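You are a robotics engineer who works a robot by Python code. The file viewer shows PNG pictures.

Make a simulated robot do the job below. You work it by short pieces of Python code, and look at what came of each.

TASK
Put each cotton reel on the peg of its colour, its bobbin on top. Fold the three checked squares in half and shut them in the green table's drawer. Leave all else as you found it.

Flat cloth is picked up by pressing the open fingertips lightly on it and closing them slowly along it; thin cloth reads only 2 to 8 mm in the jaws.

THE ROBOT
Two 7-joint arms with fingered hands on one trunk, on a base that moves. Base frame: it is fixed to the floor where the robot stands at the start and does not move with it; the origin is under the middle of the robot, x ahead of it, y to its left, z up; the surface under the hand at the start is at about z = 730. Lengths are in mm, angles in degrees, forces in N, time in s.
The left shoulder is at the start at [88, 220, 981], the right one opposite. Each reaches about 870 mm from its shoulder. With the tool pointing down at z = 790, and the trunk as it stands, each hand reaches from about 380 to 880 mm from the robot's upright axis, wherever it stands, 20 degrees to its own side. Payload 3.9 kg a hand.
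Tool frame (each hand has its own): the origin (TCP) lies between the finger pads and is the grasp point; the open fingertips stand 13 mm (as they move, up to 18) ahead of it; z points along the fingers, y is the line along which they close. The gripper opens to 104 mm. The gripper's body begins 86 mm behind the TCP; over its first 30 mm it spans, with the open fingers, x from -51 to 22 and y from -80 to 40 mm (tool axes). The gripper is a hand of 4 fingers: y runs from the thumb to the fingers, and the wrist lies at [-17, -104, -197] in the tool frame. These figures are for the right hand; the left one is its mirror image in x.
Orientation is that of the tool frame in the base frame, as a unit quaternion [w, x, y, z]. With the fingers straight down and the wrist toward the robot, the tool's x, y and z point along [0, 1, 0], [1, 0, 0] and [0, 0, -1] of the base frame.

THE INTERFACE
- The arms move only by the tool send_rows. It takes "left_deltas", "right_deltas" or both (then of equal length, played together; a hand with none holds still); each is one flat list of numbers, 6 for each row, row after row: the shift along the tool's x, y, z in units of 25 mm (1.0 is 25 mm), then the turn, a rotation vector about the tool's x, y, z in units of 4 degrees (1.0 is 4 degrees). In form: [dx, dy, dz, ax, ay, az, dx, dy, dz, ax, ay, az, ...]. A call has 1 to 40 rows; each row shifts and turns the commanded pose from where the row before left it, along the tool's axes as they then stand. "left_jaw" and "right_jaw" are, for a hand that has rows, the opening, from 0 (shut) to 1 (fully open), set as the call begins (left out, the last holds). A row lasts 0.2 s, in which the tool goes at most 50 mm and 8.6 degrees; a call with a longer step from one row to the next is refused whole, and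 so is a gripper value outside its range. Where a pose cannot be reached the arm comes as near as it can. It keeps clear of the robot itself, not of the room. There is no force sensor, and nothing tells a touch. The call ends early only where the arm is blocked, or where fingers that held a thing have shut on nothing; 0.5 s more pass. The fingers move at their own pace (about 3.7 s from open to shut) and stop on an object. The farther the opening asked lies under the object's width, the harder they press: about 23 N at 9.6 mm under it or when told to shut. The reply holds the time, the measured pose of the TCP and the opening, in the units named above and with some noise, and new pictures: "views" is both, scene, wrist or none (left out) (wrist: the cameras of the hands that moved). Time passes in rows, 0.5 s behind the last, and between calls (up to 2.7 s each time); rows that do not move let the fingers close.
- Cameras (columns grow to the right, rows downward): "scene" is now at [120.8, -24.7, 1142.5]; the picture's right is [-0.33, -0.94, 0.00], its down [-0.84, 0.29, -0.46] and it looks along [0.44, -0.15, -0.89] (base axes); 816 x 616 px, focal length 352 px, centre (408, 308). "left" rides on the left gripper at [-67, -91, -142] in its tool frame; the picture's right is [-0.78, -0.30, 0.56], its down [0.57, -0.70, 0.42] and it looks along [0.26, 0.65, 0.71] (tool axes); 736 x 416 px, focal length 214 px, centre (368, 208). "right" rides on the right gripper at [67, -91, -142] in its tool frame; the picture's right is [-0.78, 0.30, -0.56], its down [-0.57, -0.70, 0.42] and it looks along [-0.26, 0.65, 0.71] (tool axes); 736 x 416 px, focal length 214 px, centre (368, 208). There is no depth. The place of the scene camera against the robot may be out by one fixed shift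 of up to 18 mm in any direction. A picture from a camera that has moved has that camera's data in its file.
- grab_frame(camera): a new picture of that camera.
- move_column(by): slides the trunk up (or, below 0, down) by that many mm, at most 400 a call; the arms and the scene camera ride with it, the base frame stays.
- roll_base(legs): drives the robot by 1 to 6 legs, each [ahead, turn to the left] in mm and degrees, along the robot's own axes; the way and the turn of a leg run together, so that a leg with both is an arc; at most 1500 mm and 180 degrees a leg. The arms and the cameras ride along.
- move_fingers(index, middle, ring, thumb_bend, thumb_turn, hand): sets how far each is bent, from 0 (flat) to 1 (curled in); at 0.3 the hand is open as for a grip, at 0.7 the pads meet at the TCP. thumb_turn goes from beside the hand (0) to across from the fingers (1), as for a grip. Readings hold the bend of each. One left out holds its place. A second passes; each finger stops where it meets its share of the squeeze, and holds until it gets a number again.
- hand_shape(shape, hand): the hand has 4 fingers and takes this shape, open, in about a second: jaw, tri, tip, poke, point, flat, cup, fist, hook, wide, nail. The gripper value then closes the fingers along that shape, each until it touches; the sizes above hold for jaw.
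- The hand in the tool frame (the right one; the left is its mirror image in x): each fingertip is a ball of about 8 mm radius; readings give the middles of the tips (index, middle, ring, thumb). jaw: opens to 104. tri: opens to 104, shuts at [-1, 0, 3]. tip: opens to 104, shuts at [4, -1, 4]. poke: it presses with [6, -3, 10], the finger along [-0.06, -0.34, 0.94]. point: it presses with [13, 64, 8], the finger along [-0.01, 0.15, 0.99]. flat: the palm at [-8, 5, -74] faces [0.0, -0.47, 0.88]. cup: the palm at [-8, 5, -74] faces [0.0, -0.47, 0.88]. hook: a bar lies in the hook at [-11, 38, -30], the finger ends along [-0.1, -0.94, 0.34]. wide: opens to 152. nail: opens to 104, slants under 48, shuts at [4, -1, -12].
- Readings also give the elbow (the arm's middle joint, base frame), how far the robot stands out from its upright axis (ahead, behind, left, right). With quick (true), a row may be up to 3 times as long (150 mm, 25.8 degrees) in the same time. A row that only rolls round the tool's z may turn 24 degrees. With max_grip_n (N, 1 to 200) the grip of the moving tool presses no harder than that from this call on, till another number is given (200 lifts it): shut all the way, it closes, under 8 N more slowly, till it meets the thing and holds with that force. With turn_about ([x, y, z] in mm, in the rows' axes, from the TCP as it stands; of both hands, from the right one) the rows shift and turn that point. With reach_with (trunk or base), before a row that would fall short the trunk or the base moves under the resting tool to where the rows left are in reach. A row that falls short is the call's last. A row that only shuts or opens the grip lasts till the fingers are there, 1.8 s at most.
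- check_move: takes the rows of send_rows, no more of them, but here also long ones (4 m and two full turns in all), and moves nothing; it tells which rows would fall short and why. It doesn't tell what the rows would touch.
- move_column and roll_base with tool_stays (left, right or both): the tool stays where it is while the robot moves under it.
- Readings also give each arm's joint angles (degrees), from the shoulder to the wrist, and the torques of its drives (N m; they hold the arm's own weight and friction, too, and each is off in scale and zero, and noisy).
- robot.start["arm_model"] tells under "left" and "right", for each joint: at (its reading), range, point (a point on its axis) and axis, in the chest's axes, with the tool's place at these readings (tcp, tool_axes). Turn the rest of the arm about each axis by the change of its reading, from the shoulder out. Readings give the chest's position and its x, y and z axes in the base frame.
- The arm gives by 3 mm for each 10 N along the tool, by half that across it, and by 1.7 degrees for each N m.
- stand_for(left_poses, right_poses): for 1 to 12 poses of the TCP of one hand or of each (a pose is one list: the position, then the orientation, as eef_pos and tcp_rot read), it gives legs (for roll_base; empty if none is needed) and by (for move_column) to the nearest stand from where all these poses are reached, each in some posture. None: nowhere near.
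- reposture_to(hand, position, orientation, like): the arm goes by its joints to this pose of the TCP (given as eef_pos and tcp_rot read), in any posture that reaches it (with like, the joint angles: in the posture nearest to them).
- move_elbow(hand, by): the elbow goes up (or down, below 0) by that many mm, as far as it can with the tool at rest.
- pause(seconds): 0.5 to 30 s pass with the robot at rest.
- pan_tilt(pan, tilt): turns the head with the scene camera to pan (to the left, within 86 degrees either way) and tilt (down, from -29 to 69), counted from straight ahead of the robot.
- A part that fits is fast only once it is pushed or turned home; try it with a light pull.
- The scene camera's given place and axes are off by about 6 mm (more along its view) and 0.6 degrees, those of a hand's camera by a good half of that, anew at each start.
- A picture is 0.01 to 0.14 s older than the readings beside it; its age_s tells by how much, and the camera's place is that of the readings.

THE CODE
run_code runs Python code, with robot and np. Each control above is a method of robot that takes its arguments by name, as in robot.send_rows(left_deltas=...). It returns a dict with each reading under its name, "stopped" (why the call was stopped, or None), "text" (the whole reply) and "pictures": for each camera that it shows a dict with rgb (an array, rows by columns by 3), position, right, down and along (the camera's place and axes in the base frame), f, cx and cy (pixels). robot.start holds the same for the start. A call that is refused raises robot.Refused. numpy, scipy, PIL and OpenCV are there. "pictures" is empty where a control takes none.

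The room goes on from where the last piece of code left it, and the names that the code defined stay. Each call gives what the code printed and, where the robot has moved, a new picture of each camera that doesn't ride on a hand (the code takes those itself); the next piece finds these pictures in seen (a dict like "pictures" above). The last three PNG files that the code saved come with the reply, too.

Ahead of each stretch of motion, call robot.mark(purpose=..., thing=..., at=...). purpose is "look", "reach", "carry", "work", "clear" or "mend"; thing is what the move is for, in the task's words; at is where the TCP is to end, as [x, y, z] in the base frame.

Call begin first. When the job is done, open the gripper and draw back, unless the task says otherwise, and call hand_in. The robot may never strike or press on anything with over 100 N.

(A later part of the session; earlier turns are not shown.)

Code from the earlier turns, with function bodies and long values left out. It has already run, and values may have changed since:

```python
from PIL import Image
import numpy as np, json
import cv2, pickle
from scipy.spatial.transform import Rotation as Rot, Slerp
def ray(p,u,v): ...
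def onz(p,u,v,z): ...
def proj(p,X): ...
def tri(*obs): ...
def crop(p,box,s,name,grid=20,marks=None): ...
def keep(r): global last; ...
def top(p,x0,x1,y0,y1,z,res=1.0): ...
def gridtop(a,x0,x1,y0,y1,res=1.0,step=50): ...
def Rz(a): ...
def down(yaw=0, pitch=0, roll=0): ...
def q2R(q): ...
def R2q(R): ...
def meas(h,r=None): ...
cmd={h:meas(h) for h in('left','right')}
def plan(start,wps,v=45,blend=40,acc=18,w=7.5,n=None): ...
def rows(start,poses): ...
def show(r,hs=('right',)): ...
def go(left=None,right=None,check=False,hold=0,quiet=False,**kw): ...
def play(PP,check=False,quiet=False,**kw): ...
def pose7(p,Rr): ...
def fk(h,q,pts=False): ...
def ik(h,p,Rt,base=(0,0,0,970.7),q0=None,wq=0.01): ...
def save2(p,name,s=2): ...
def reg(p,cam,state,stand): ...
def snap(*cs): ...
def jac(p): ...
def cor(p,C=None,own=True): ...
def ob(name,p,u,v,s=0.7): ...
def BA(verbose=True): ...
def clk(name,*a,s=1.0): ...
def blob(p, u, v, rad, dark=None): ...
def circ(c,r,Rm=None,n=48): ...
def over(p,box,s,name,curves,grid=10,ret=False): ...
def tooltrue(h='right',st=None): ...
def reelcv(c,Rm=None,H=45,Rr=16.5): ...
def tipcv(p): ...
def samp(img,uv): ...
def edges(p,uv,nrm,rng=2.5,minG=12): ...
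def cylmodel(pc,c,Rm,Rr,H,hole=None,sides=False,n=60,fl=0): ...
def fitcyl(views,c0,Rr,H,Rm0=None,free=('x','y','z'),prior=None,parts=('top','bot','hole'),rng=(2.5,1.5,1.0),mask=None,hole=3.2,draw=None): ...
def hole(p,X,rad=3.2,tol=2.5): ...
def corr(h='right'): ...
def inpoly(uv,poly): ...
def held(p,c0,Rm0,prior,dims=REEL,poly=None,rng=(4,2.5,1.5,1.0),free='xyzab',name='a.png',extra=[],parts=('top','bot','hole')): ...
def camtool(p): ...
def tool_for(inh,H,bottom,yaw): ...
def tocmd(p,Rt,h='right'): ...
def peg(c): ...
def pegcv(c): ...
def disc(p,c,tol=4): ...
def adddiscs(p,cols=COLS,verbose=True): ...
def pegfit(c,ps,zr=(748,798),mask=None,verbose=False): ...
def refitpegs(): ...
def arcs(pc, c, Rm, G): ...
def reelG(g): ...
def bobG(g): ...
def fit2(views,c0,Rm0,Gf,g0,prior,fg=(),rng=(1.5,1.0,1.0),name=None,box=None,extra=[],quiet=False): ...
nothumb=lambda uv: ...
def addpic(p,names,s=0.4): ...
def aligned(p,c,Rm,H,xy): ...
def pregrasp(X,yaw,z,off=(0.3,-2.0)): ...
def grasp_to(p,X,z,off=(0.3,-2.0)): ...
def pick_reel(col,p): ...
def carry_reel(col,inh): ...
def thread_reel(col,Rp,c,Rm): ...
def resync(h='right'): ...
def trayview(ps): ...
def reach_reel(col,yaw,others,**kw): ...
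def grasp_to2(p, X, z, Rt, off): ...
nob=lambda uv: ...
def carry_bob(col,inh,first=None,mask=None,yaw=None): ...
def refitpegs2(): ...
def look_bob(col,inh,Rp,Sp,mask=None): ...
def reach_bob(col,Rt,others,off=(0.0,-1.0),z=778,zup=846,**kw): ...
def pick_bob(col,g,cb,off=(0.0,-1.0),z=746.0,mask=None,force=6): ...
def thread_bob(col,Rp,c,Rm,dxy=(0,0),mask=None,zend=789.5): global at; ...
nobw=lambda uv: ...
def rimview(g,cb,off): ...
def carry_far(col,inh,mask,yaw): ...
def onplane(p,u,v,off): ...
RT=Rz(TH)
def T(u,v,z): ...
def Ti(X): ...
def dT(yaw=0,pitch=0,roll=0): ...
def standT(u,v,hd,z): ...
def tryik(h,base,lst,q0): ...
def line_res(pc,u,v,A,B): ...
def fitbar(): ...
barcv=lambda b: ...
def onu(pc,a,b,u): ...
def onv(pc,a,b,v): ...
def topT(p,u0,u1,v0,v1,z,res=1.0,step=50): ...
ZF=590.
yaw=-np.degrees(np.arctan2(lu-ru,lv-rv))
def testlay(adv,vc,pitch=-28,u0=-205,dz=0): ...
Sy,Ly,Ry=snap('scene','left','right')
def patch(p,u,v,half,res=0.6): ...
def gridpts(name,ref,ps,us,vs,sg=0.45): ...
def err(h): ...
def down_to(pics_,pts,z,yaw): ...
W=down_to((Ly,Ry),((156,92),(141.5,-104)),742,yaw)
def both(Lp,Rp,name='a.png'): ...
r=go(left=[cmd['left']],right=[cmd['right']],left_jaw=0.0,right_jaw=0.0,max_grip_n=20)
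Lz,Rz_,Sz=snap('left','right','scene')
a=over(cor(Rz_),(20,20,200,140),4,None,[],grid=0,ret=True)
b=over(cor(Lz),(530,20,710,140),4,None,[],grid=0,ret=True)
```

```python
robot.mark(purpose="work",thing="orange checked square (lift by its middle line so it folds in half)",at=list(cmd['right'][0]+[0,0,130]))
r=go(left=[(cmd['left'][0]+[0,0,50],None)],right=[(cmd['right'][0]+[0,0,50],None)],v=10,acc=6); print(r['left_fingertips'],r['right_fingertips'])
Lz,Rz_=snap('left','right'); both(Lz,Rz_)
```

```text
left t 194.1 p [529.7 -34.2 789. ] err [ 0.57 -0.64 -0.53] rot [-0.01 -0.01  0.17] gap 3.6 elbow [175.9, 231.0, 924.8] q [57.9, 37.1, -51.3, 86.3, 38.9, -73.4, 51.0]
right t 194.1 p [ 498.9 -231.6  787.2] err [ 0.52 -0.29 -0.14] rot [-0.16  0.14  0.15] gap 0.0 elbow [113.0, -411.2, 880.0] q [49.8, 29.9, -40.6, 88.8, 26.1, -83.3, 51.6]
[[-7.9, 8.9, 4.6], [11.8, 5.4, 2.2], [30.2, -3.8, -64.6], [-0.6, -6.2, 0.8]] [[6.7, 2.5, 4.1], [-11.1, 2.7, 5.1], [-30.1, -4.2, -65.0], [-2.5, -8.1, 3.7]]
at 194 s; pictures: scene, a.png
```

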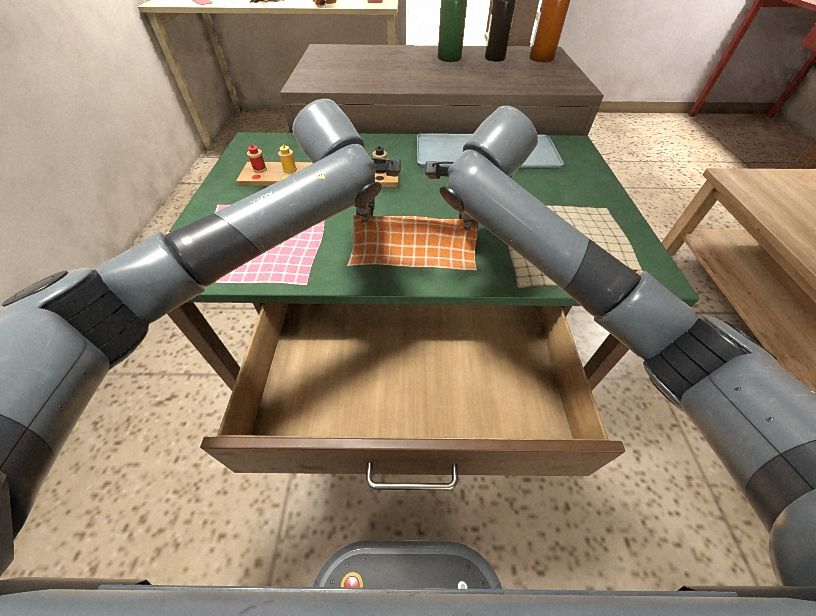

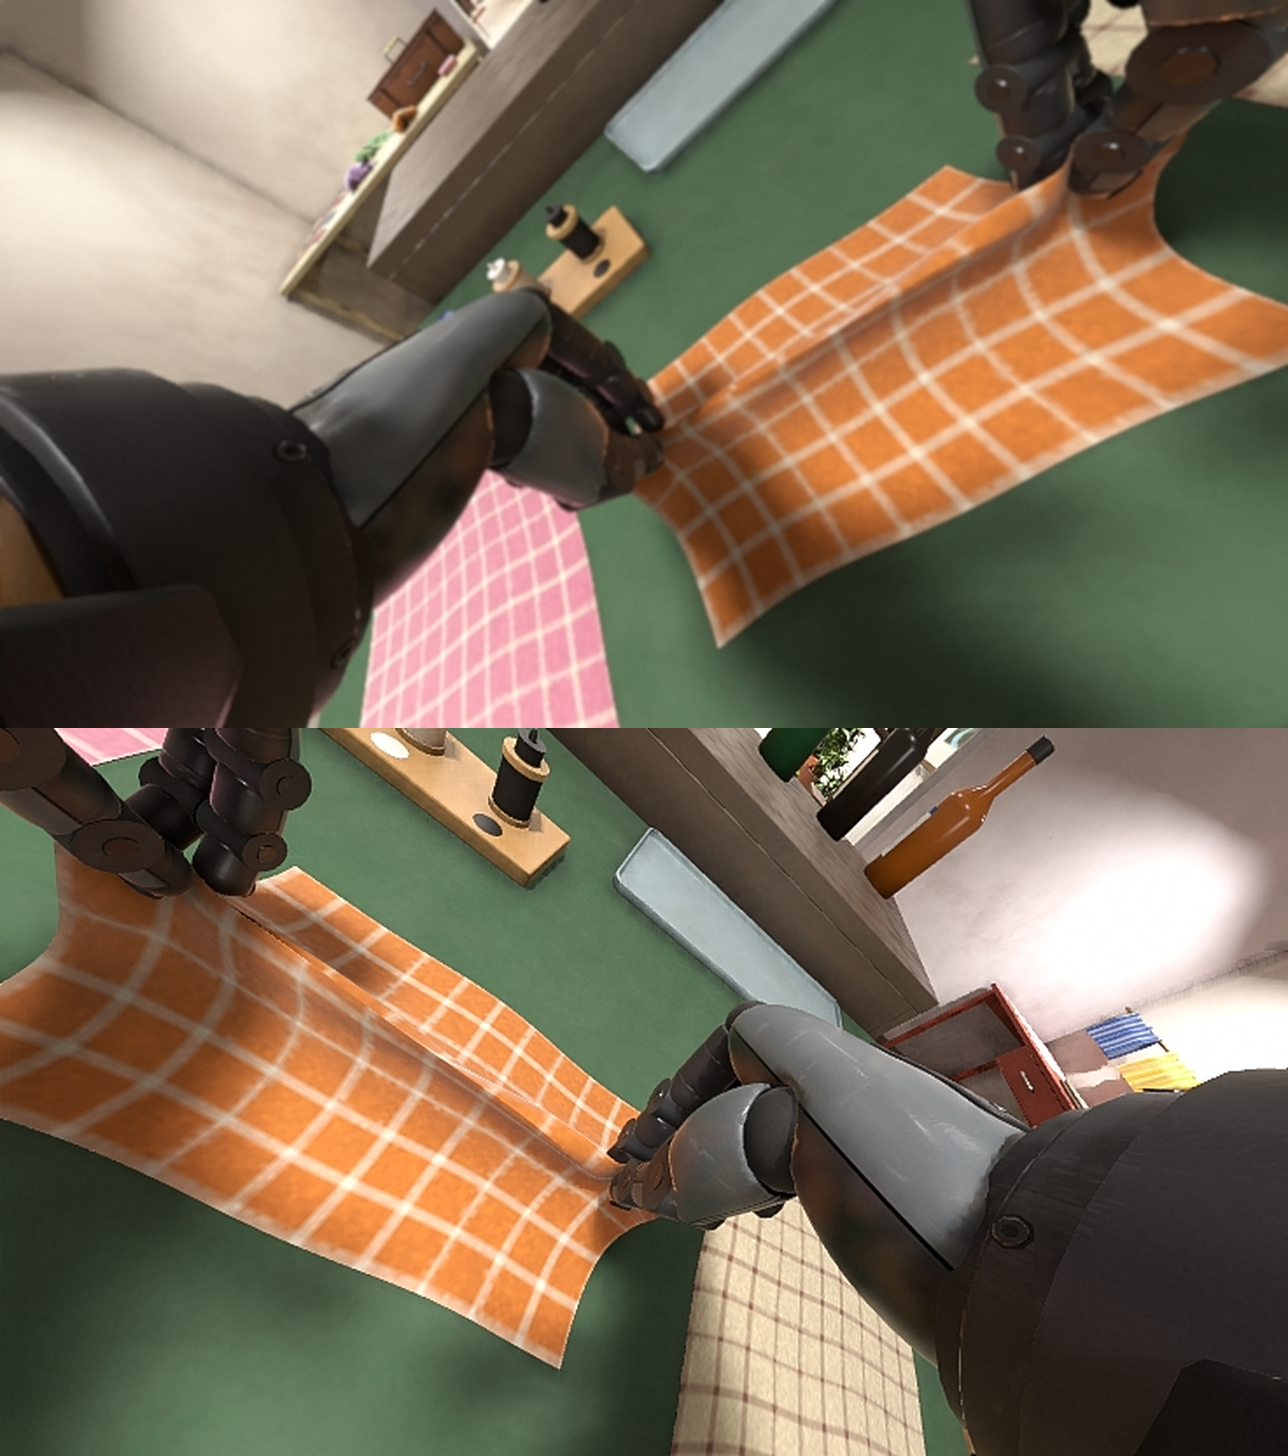

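```python
def pair_state():
    tl,tr=[(cmd[h][0]+tooltrue(h)[0]-meas(h)[0]) for h in('left','right')]
    d=tl-tr; return (tl+tr)/2,np.linalg.norm(d)
def go2(wps,sep=None,check=False,hold=0,**kw):
    """both hands as one: wps are (u,v,z,yaw,pitch[,speed]) of the true middle between the TCPs"""
    global PAIR
    pk={k:kw.pop(k) for k in('v','blend','acc','w','n') if k in kw}
    c0,R0_,s0=PAIR; s1=sep or s0
    path=plan((c0,R0_),[(T(*w[:3]),dT(*w[3:5]),*w[5:]) for w in wps],**pk); n=len(path); PP={}
    for h,sg in(('left',1),('right',-1)):
        f=lambda c,Rr,s:c+Rr.apply([sg*s/2,0,0])
        d0=cmd[h][0]-f(c0,R0_,s0); e0=(cmd[h][1]*R0_.inv()).as_rotvec()
        X=f(*path[-1],s1); Pn,Qn=tocmd(X,path[-1][1],h); d1=Pn-X; e1=(Qn*path[-1][1].inv()).as_rotvec()
        tot=np.cumsum([np.linalg.norm(b[0]-a[0])+1e-3 for a,b in zip([(c0,R0_)]+path[:-1],path)]); ts=tot/tot[-1]; k=min(1,tot[-1]/150)
        PP[h]=[(f(c,Rr,s0+(s1-s0)*t)+d0+(d1-d0)*t*k,Rot.from_rotvec(e0+(e1-e0)*t*k)*Rr) for (c,Rr),t in zip(path,ts)]
        PP[h]+=[PP[h][-1]]*hold
    r=play(PP,check=check,**kw)
    if not check: PAIR=(path[-1][0],path[-1][1],s1)
    return r
c,s=pair_state(); PAIR=(c,dT(yaw),s); print(Ti(c),s)
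cu,cv_,_=Ti(c); VC=-119
wp=[(cu-5,cv_,868,yaw,0,20),(-45,VC*0.7,862,0,-10,30),(-130,VC,790,0,-22,28),(-198,VC,728,0,-28,20)]
r=go2(wp,blend=[35,40,40],acc=8,check=True)
if 'every row' in r['text']:
    robot.mark(purpose="carry",thing="orange checked square, folded",at=list(T(-198,VC-98,728)))
    r=go2(wp,blend=[35,40,40],acc=8,hold=1)
    Lz,Rz_,Sz=snap('left','right','scene'); both(Lz,Rz_)
```

```text
[148.8   -6.18 790.78] 196.66049845369523
22 rows: every row is in reach
left fingertips at the last pose, as now bent (base frame): [[174.0, -130.0, 717.0], [174.0, -111.0, 721.0], [197.0, -94.0, 784.0], [163.0, -122.0, 727.0]]
right fingertips at the last pose, as now bent (base frame): [[152.0, -311.0, 721.0], [151.0, -329.0, 720.0], [176.0, -350.0, 785.0], [142.0, -319.0, 726.0]]
left t 199.0 p [ 168.7 -121.9  724.8] err [ 0.79 -0.56 -1.25] rot [ 0.06 -0.12  0.26] gap 3.4 elbow [161.0, 242.0, 903.9] q [54.1, 38.7, -70.2, 132.2, 55.2, -99.7, 98.0]
right t 199.0 p [ 151.4 -318.1  725.6] err [ 0.27 -0.39 -0.06] rot [-0.2   0.15 -0.1 ] gap 0.0 elbow [-125.9, -470.9, 782.9] q [-2.6, 36.7, -16.4, 143.8, 34.3, -115.3, 42.1]
at 199 s; pictures: scene, a.png
```

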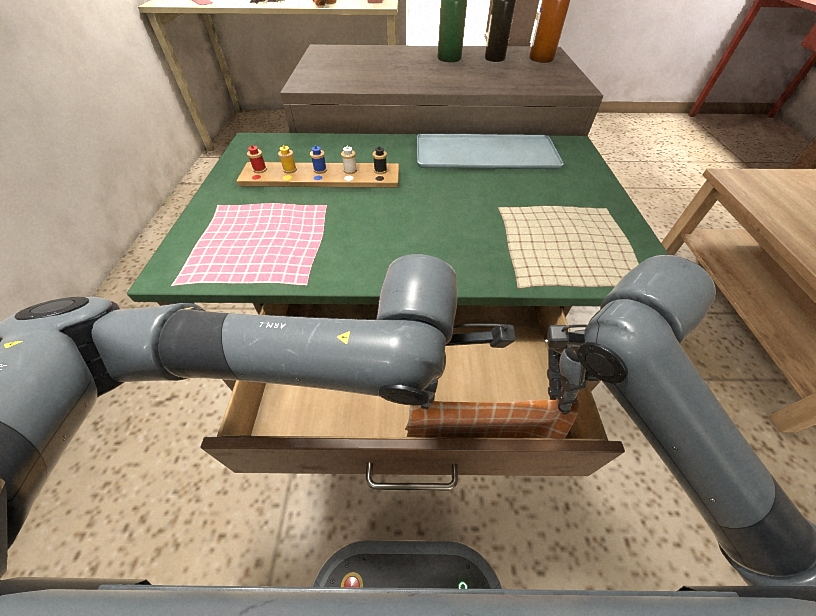

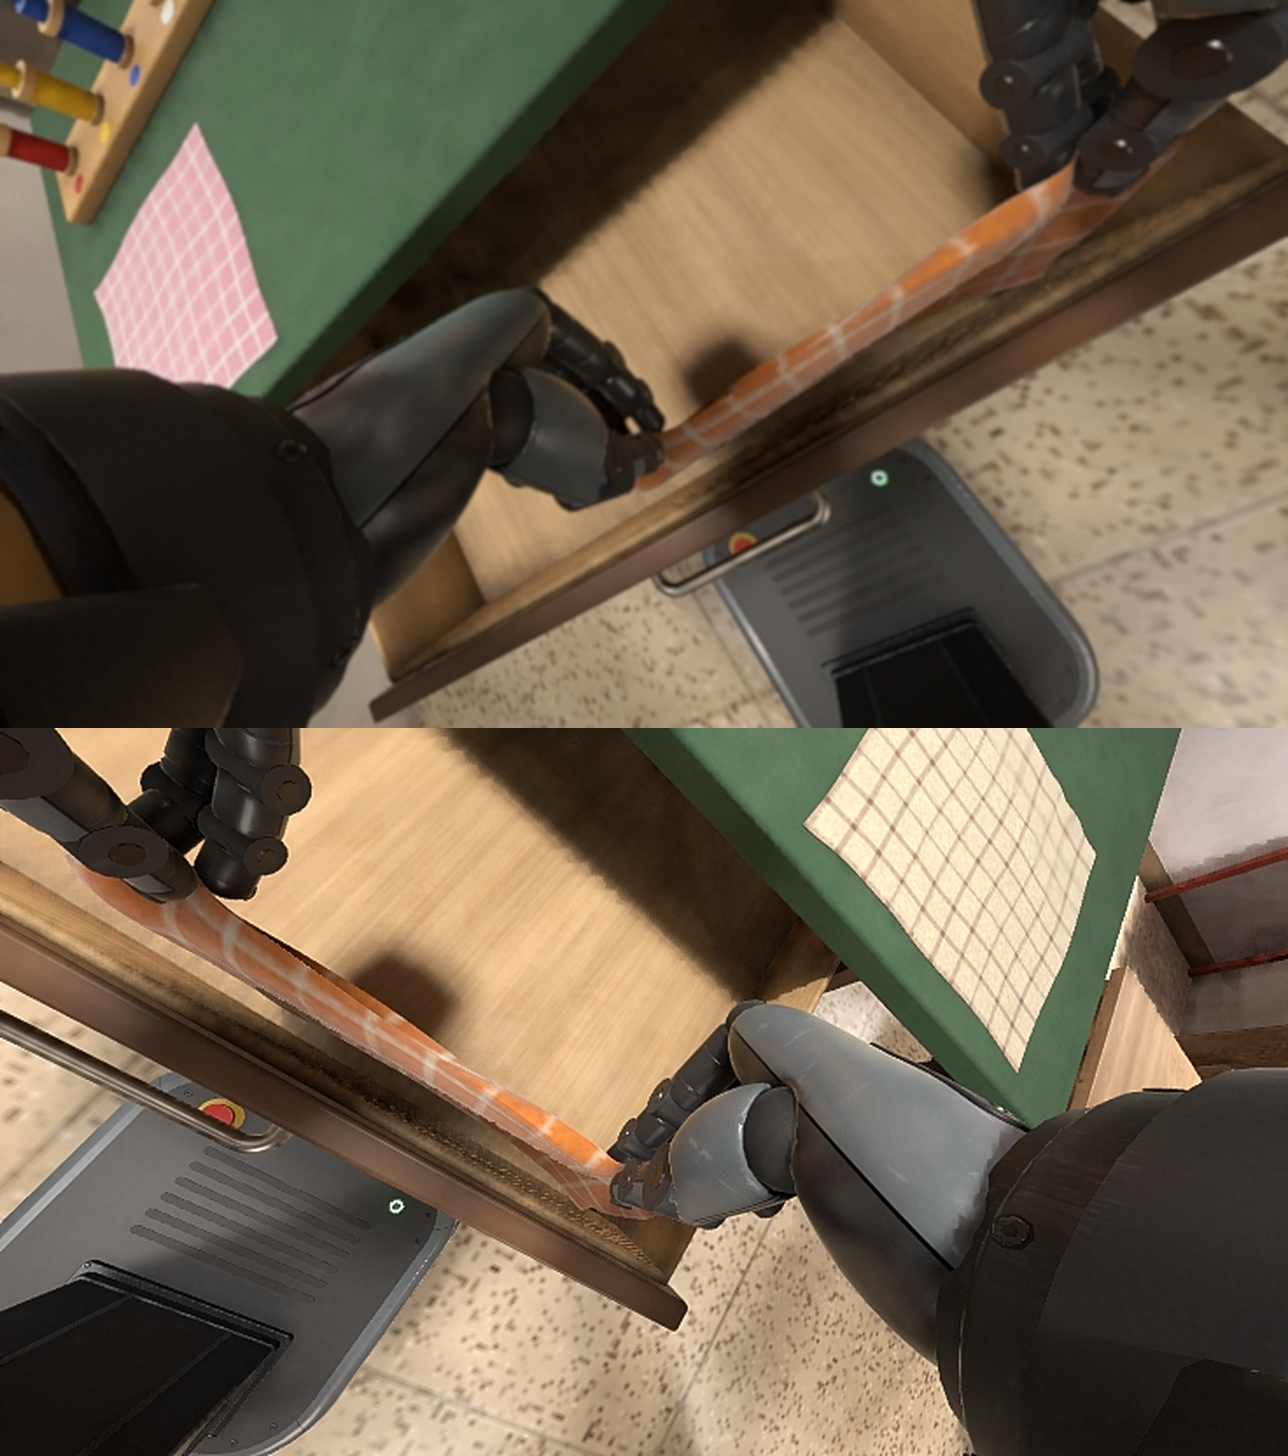

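```python
a=over(cor(Rz_),(270,200,400,300),7,None,[],grid=10,ret=True); b=over(cor(Lz),(540,80,670,180),7,None,[],grid=10,ret=True); Image.fromarray(np.hstack([a,b])).save('b.png')
crop(Sz,(395,385,595,450),8,'a.png',grid=10)
```

```text
at 199 s; pictures: b.png, a.png
```

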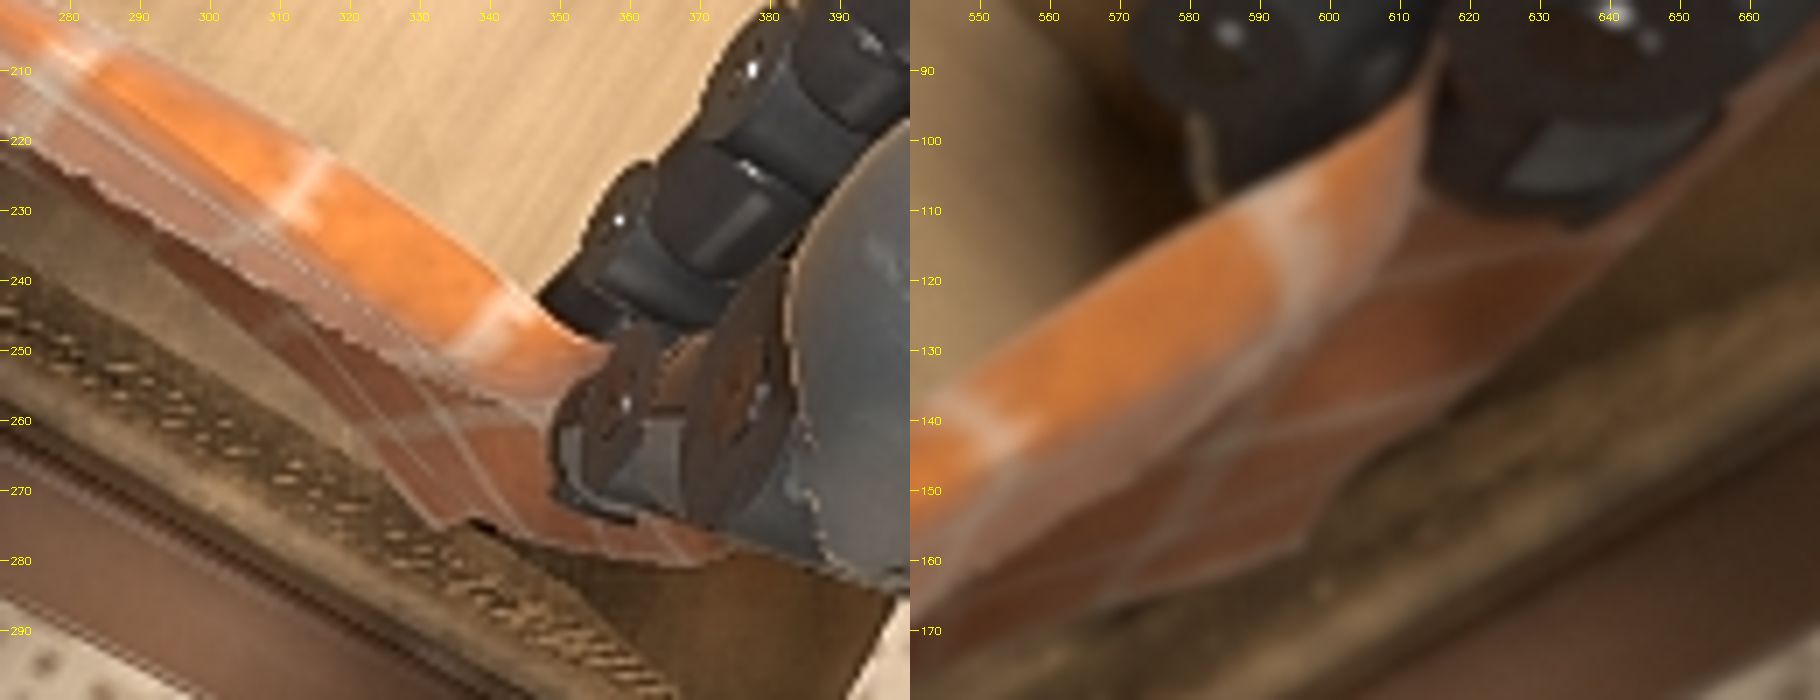

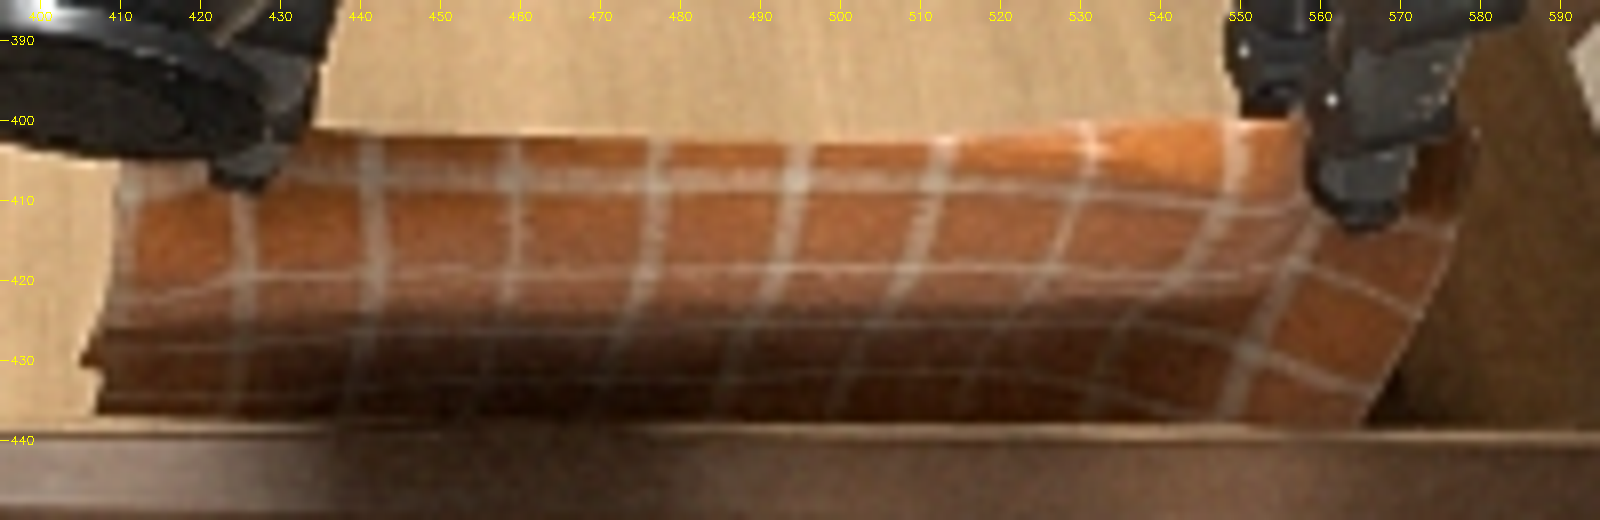

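```python
X,e=tri((cor(Rz_),332,275.5),(cor(Lz),596,158)); print('hem corner',Ti(X),e)
zt=728-(Ti(X)[2]-ZF); print('touch at TCP z',zt)
wp=[(-196,VC,zt+10,0,-28,14),(-178,VC,zt-6,0,-28,14),(-100,VC,618,0,-28,14)]
r=go2(wp,blend=[10,10],acc=6,check=True)
if 'every row' in r['text'] and 680<zt<720:
    robot.mark(purpose="carry",thing="orange checked square, folded",at=list(T(-100,VC-98,618)))
    r=go2(wp,blend=[10,10],acc=6)
    Lz,Rz_,Sz=snap('left','right','scene'); both(Lz,Rz_)
```

```text
hem corner [-238.96 -240.05  622.24] [0.2, 0.2]
touch at TCP z 695.7640847417318
13 rows: every row is in reach
left fingertips at the last pose, as now bent (base frame): [[272.0, -136.0, 608.0], [272.0, -117.0, 611.0], [295.0, -100.0, 674.0], [262.0, -128.0, 617.0]]
right fingertips at the last pose, as now bent (base frame): [[251.0, -318.0, 610.0], [248.0, -336.0, 609.0], [274.0, -357.0, 674.0], [239.0, -326.0, 615.0]]
left t 202.7 p [ 266.9 -127.7  614.7] err [ 0.92 -0.09 -1.61] rot [0.2  0.01 0.18] gap 3.4 elbow [160.1, 217.9, 885.1] q [53.2, 33.1, -76.7, 105.2, 49.4, -82.4, 83.7]
right t 202.7 p [ 248.7 -324.1  615.4] err [0.32 0.62 0.03] rot [-0.22  0.22 -0.14] gap 0.0 elbow [-73.2, -467.9, 787.0] q [8.0, 36.8, -27.2, 115.3, 31.5, -94.9, 38.2]
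at 203 s; pictures: scene, a.png
```

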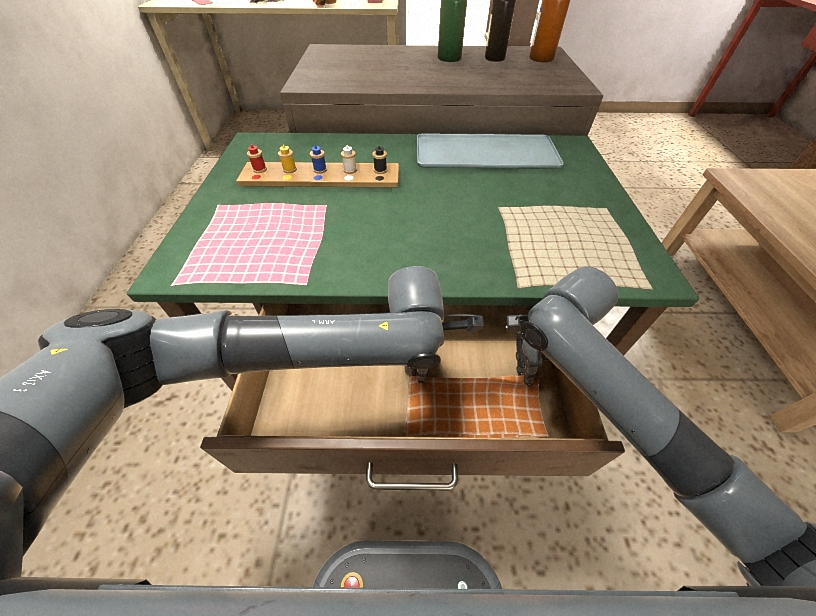

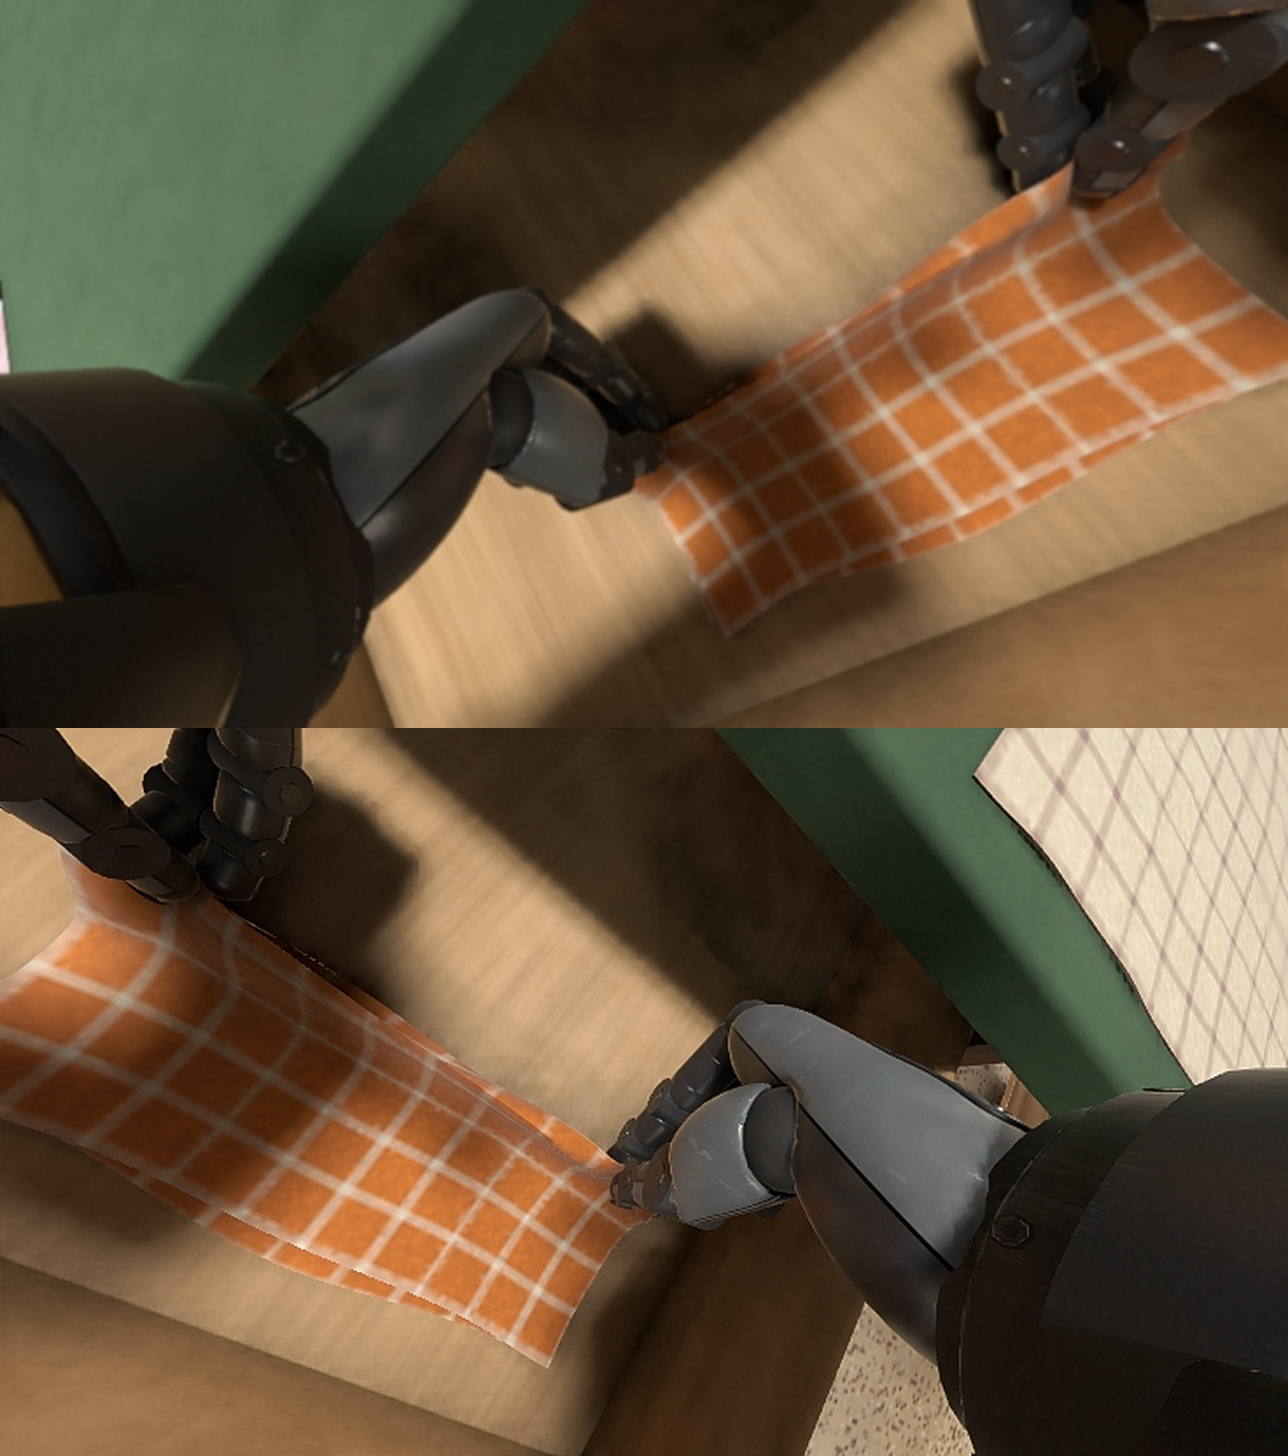

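```python
best=[]
for z in np.arange(580,604,1.5):
    a,b=[topT(p,-195,-140,-160,-60,z,0.6,step=0).astype(np.float32) for p in(Lz,Rz_)]
    f=lambda a:(lambda g:g-cv2.GaussianBlur(g,(0,0),9))(np.log(a[...,2]+20)); best.append((round(float(np.corrcoef(f(a).ravel(),f(b).ravel())[0,1]),2),float(z)))
print(best); zc=max(best)[1]
Image.fromarray(np.hstack([topT(p,-260,-40,-290,40,zc,0.45,step=25) for p in(Lz,Rz_)])).save('a.png')
for h in cmd: print(h,Ti(tooltrue(h)[0]))
```

```text
[(0.81, 580.0), (0.88, 581.5), (0.93, 583.0), (0.97, 584.5), (0.98, 586.0), (0.96, 587.5), (0.92, 589.0), (0.86, 590.5), (0.79, 592.0), (0.72, 593.5), (0.64, 595.0), (0.57, 596.5), (0.5, 598.0), (0.44, 599.5), (0.39, 601.0), (0.37, 602.5)]
left [-99.05 -20.72 616.37]
right [ -99.58 -216.46  618.15]
at 203 s; pictures: a.png
```

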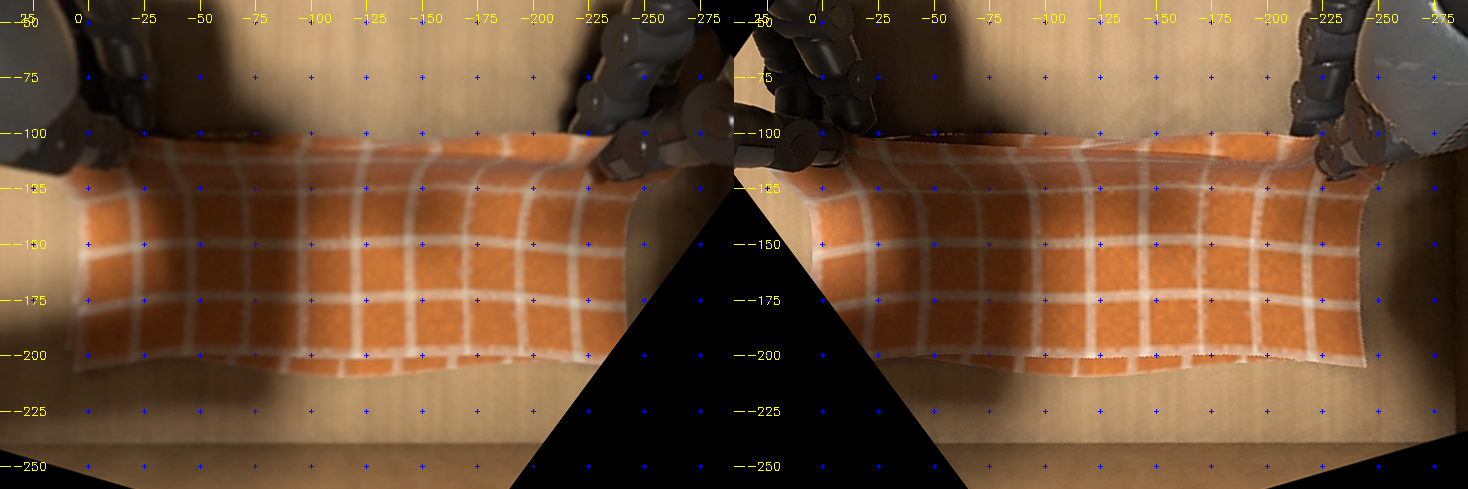

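```python
ZF=583.
r=go2([(-90,VC,608,0,-28,6)],acc=6,quiet=True)
robot.mark(purpose="clear",thing="orange checked square",at=list(cmd['right'][0]))
r=go(left=[cmd['left']],right=[cmd['right']],left_jaw=0.22,right_jaw=0.22); print(r['left_fingertips'],r['right_fingertips'])
Lz,Rz_,Sz=snap('left','right','scene'); both(Lz,Rz_)
Image.fromarray(np.hstack([topT(p,-240,-30,-280,40,586,0.45,step=25) for p in(Lz,Rz_)])).save('b.png')
```

```text
left t 204.9 p [ 276.8 -128.   606.2] err [ 0.85  0.35 -0.11] rot [ 0.1  -0.08  0.13] gap 24.2 elbow [160.2, 214.0, 883.0] q [53.2, 32.1, -76.9, 102.2, 49.3, -81.0, 82.2]
right t 204.9 p [ 258.6 -325.5  605.2] err [ 0.26 -0.01 -0.15] rot [-0.14  0.13 -0.16] gap 23.4 elbow [-66.1, -465.1, 786.9] q [9.3, 36.2, -27.9, 112.1, 31.2, -93.2, 37.5]
[[-8.2, 17.8, 4.5], [10.9, 19.0, 4.7], [29.5, -6.9, -53.6], [-0.3, -19.6, 3.1]] [[8.7, 18.6, 3.7], [-11.0, 18.8, 4.6], [-29.5, -7.9, -54.0], [-0.1, -19.9, 2.6]]
at 205 s; pictures: scene, a.png, b.png
```

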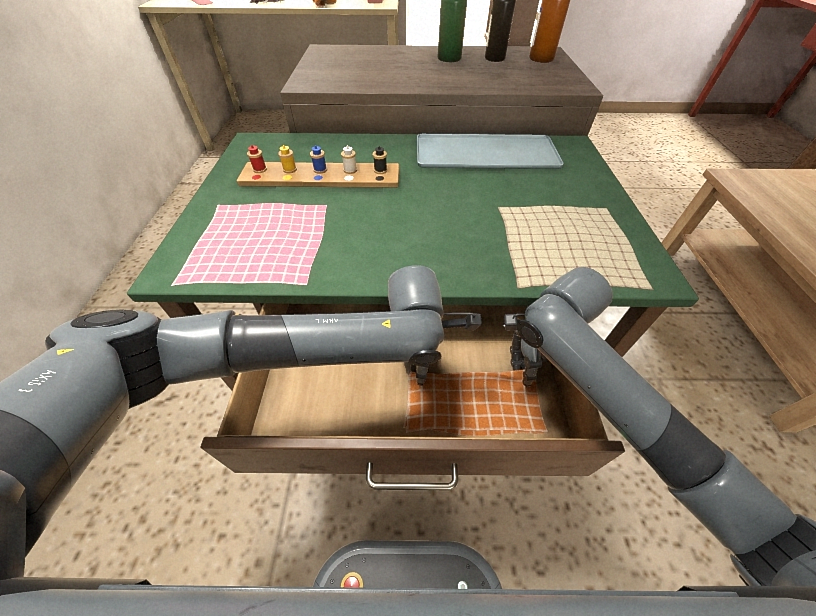

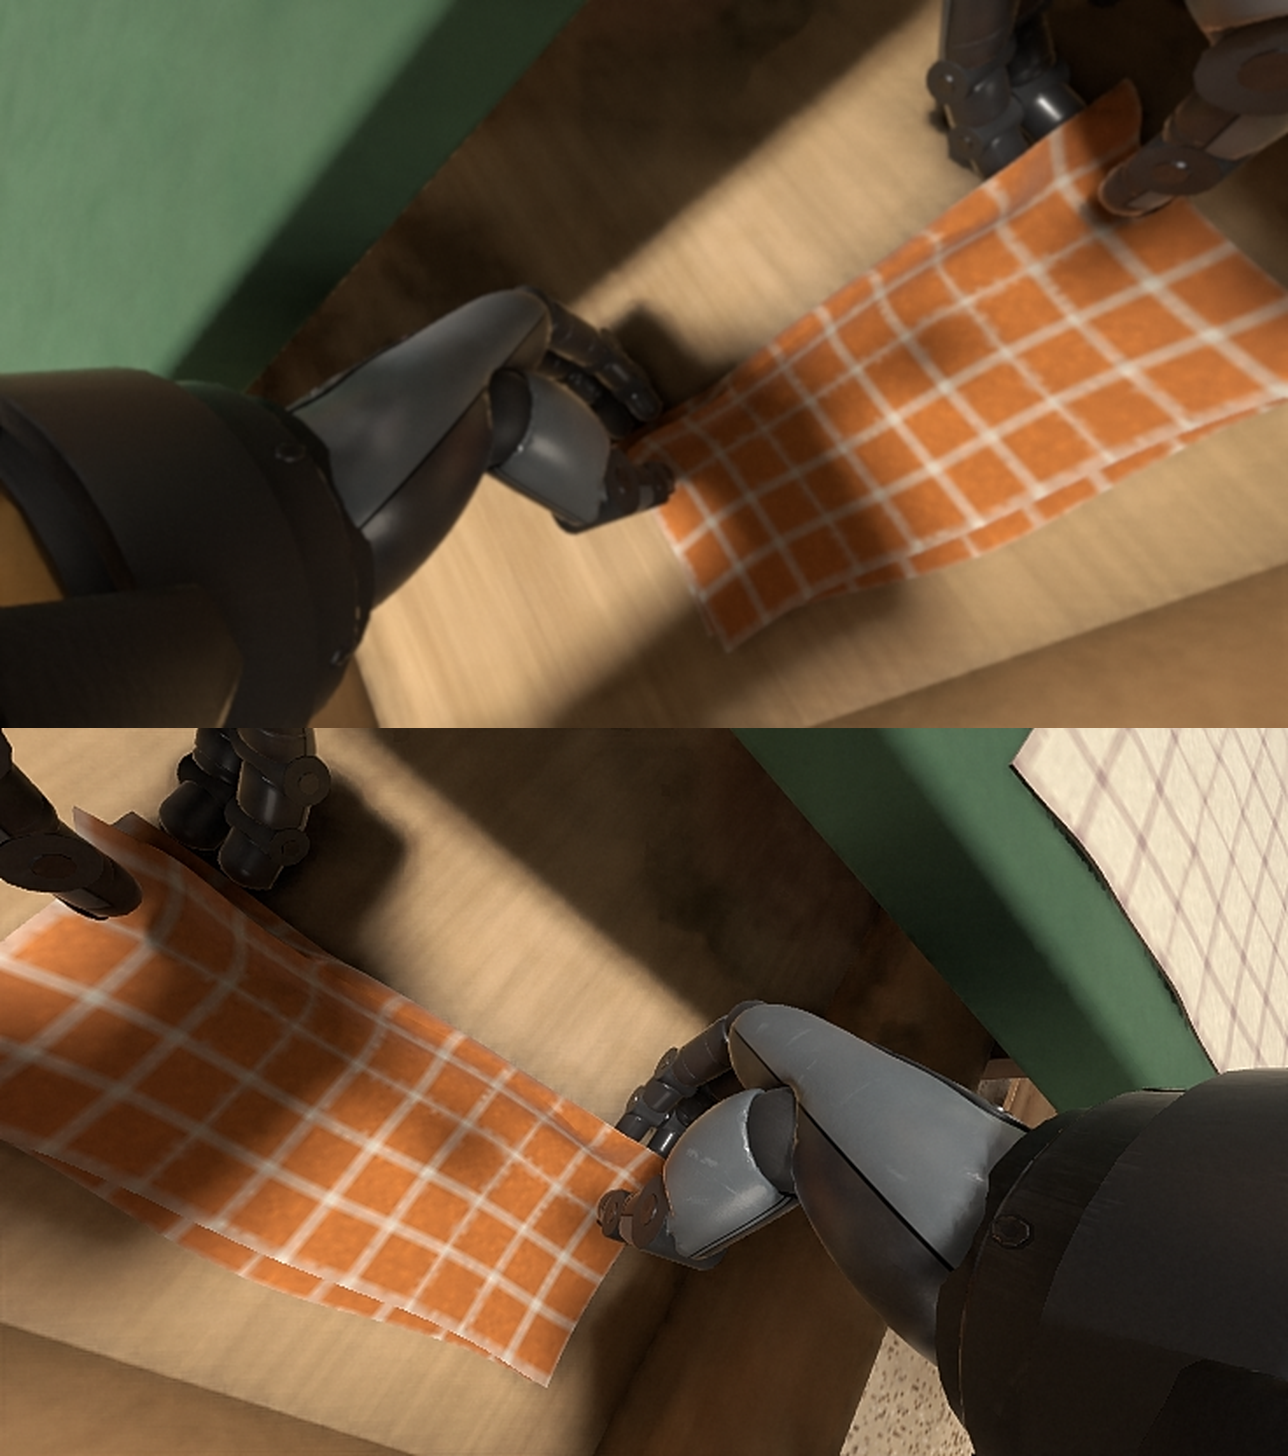

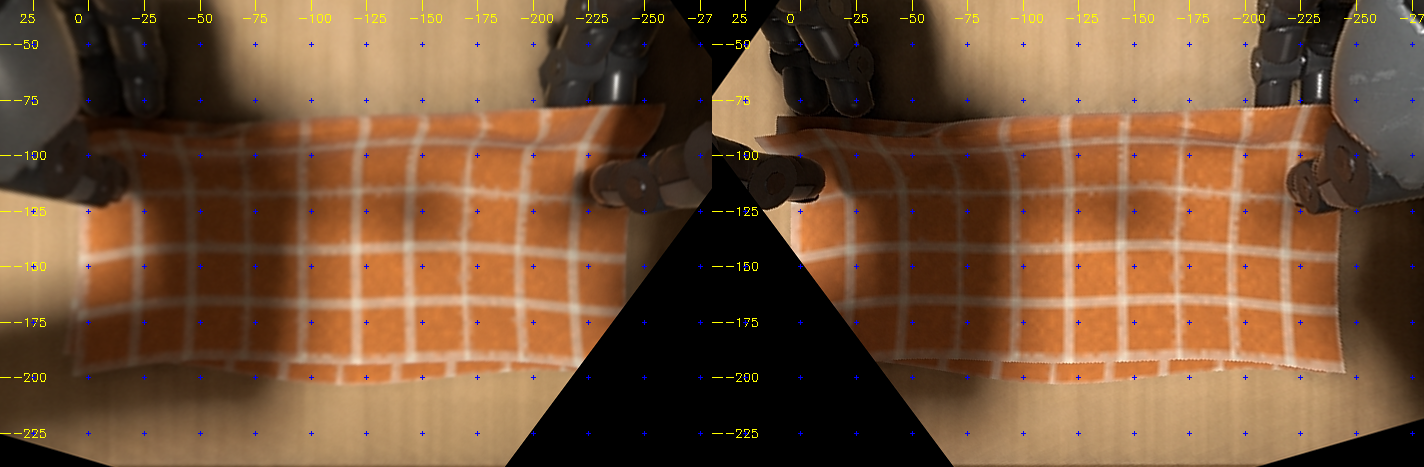

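```python
robot.mark(purpose="clear",thing="orange checked square",at=list(T(-100,VC-98,700)))
r=go2([(-76,VC,614,0,-22,8),(-80,VC,640,0,-18,14),(-100,VC,700,0,-12,22)],blend=8,acc=8)
Lz,Rz_,Sz=snap('left','right','scene'); both(Lz,Rz_)
Image.fromarray(np.hstack([topT(p,-240,-30,-280,40,586,0.45,step=25) for p in(Lz,Rz_)])).save('b.png')
```

```text
left t 207.2 p [ 266.8 -127.9  697.9] err [ 0.67 -0.03 -0.45] rot [-0.18  0.12  0.13] gap 23.8 elbow [165.1, 241.0, 909.0] q [55.9, 38.9, -76.2, 121.8, 37.0, -90.0, 93.1]
right t 207.2 p [ 248.2 -324.4  697.5] err [-0.4   0.25  0.27] rot [ 0.21  0.1  -0.2 ] gap 23.4 elbow [-108.0, -483.9, 794.0] q [1.3, 40.4, -21.8, 133.0, 23.9, -92.5, 40.8]
at 207 s; pictures: scene, a.png, b.png
```

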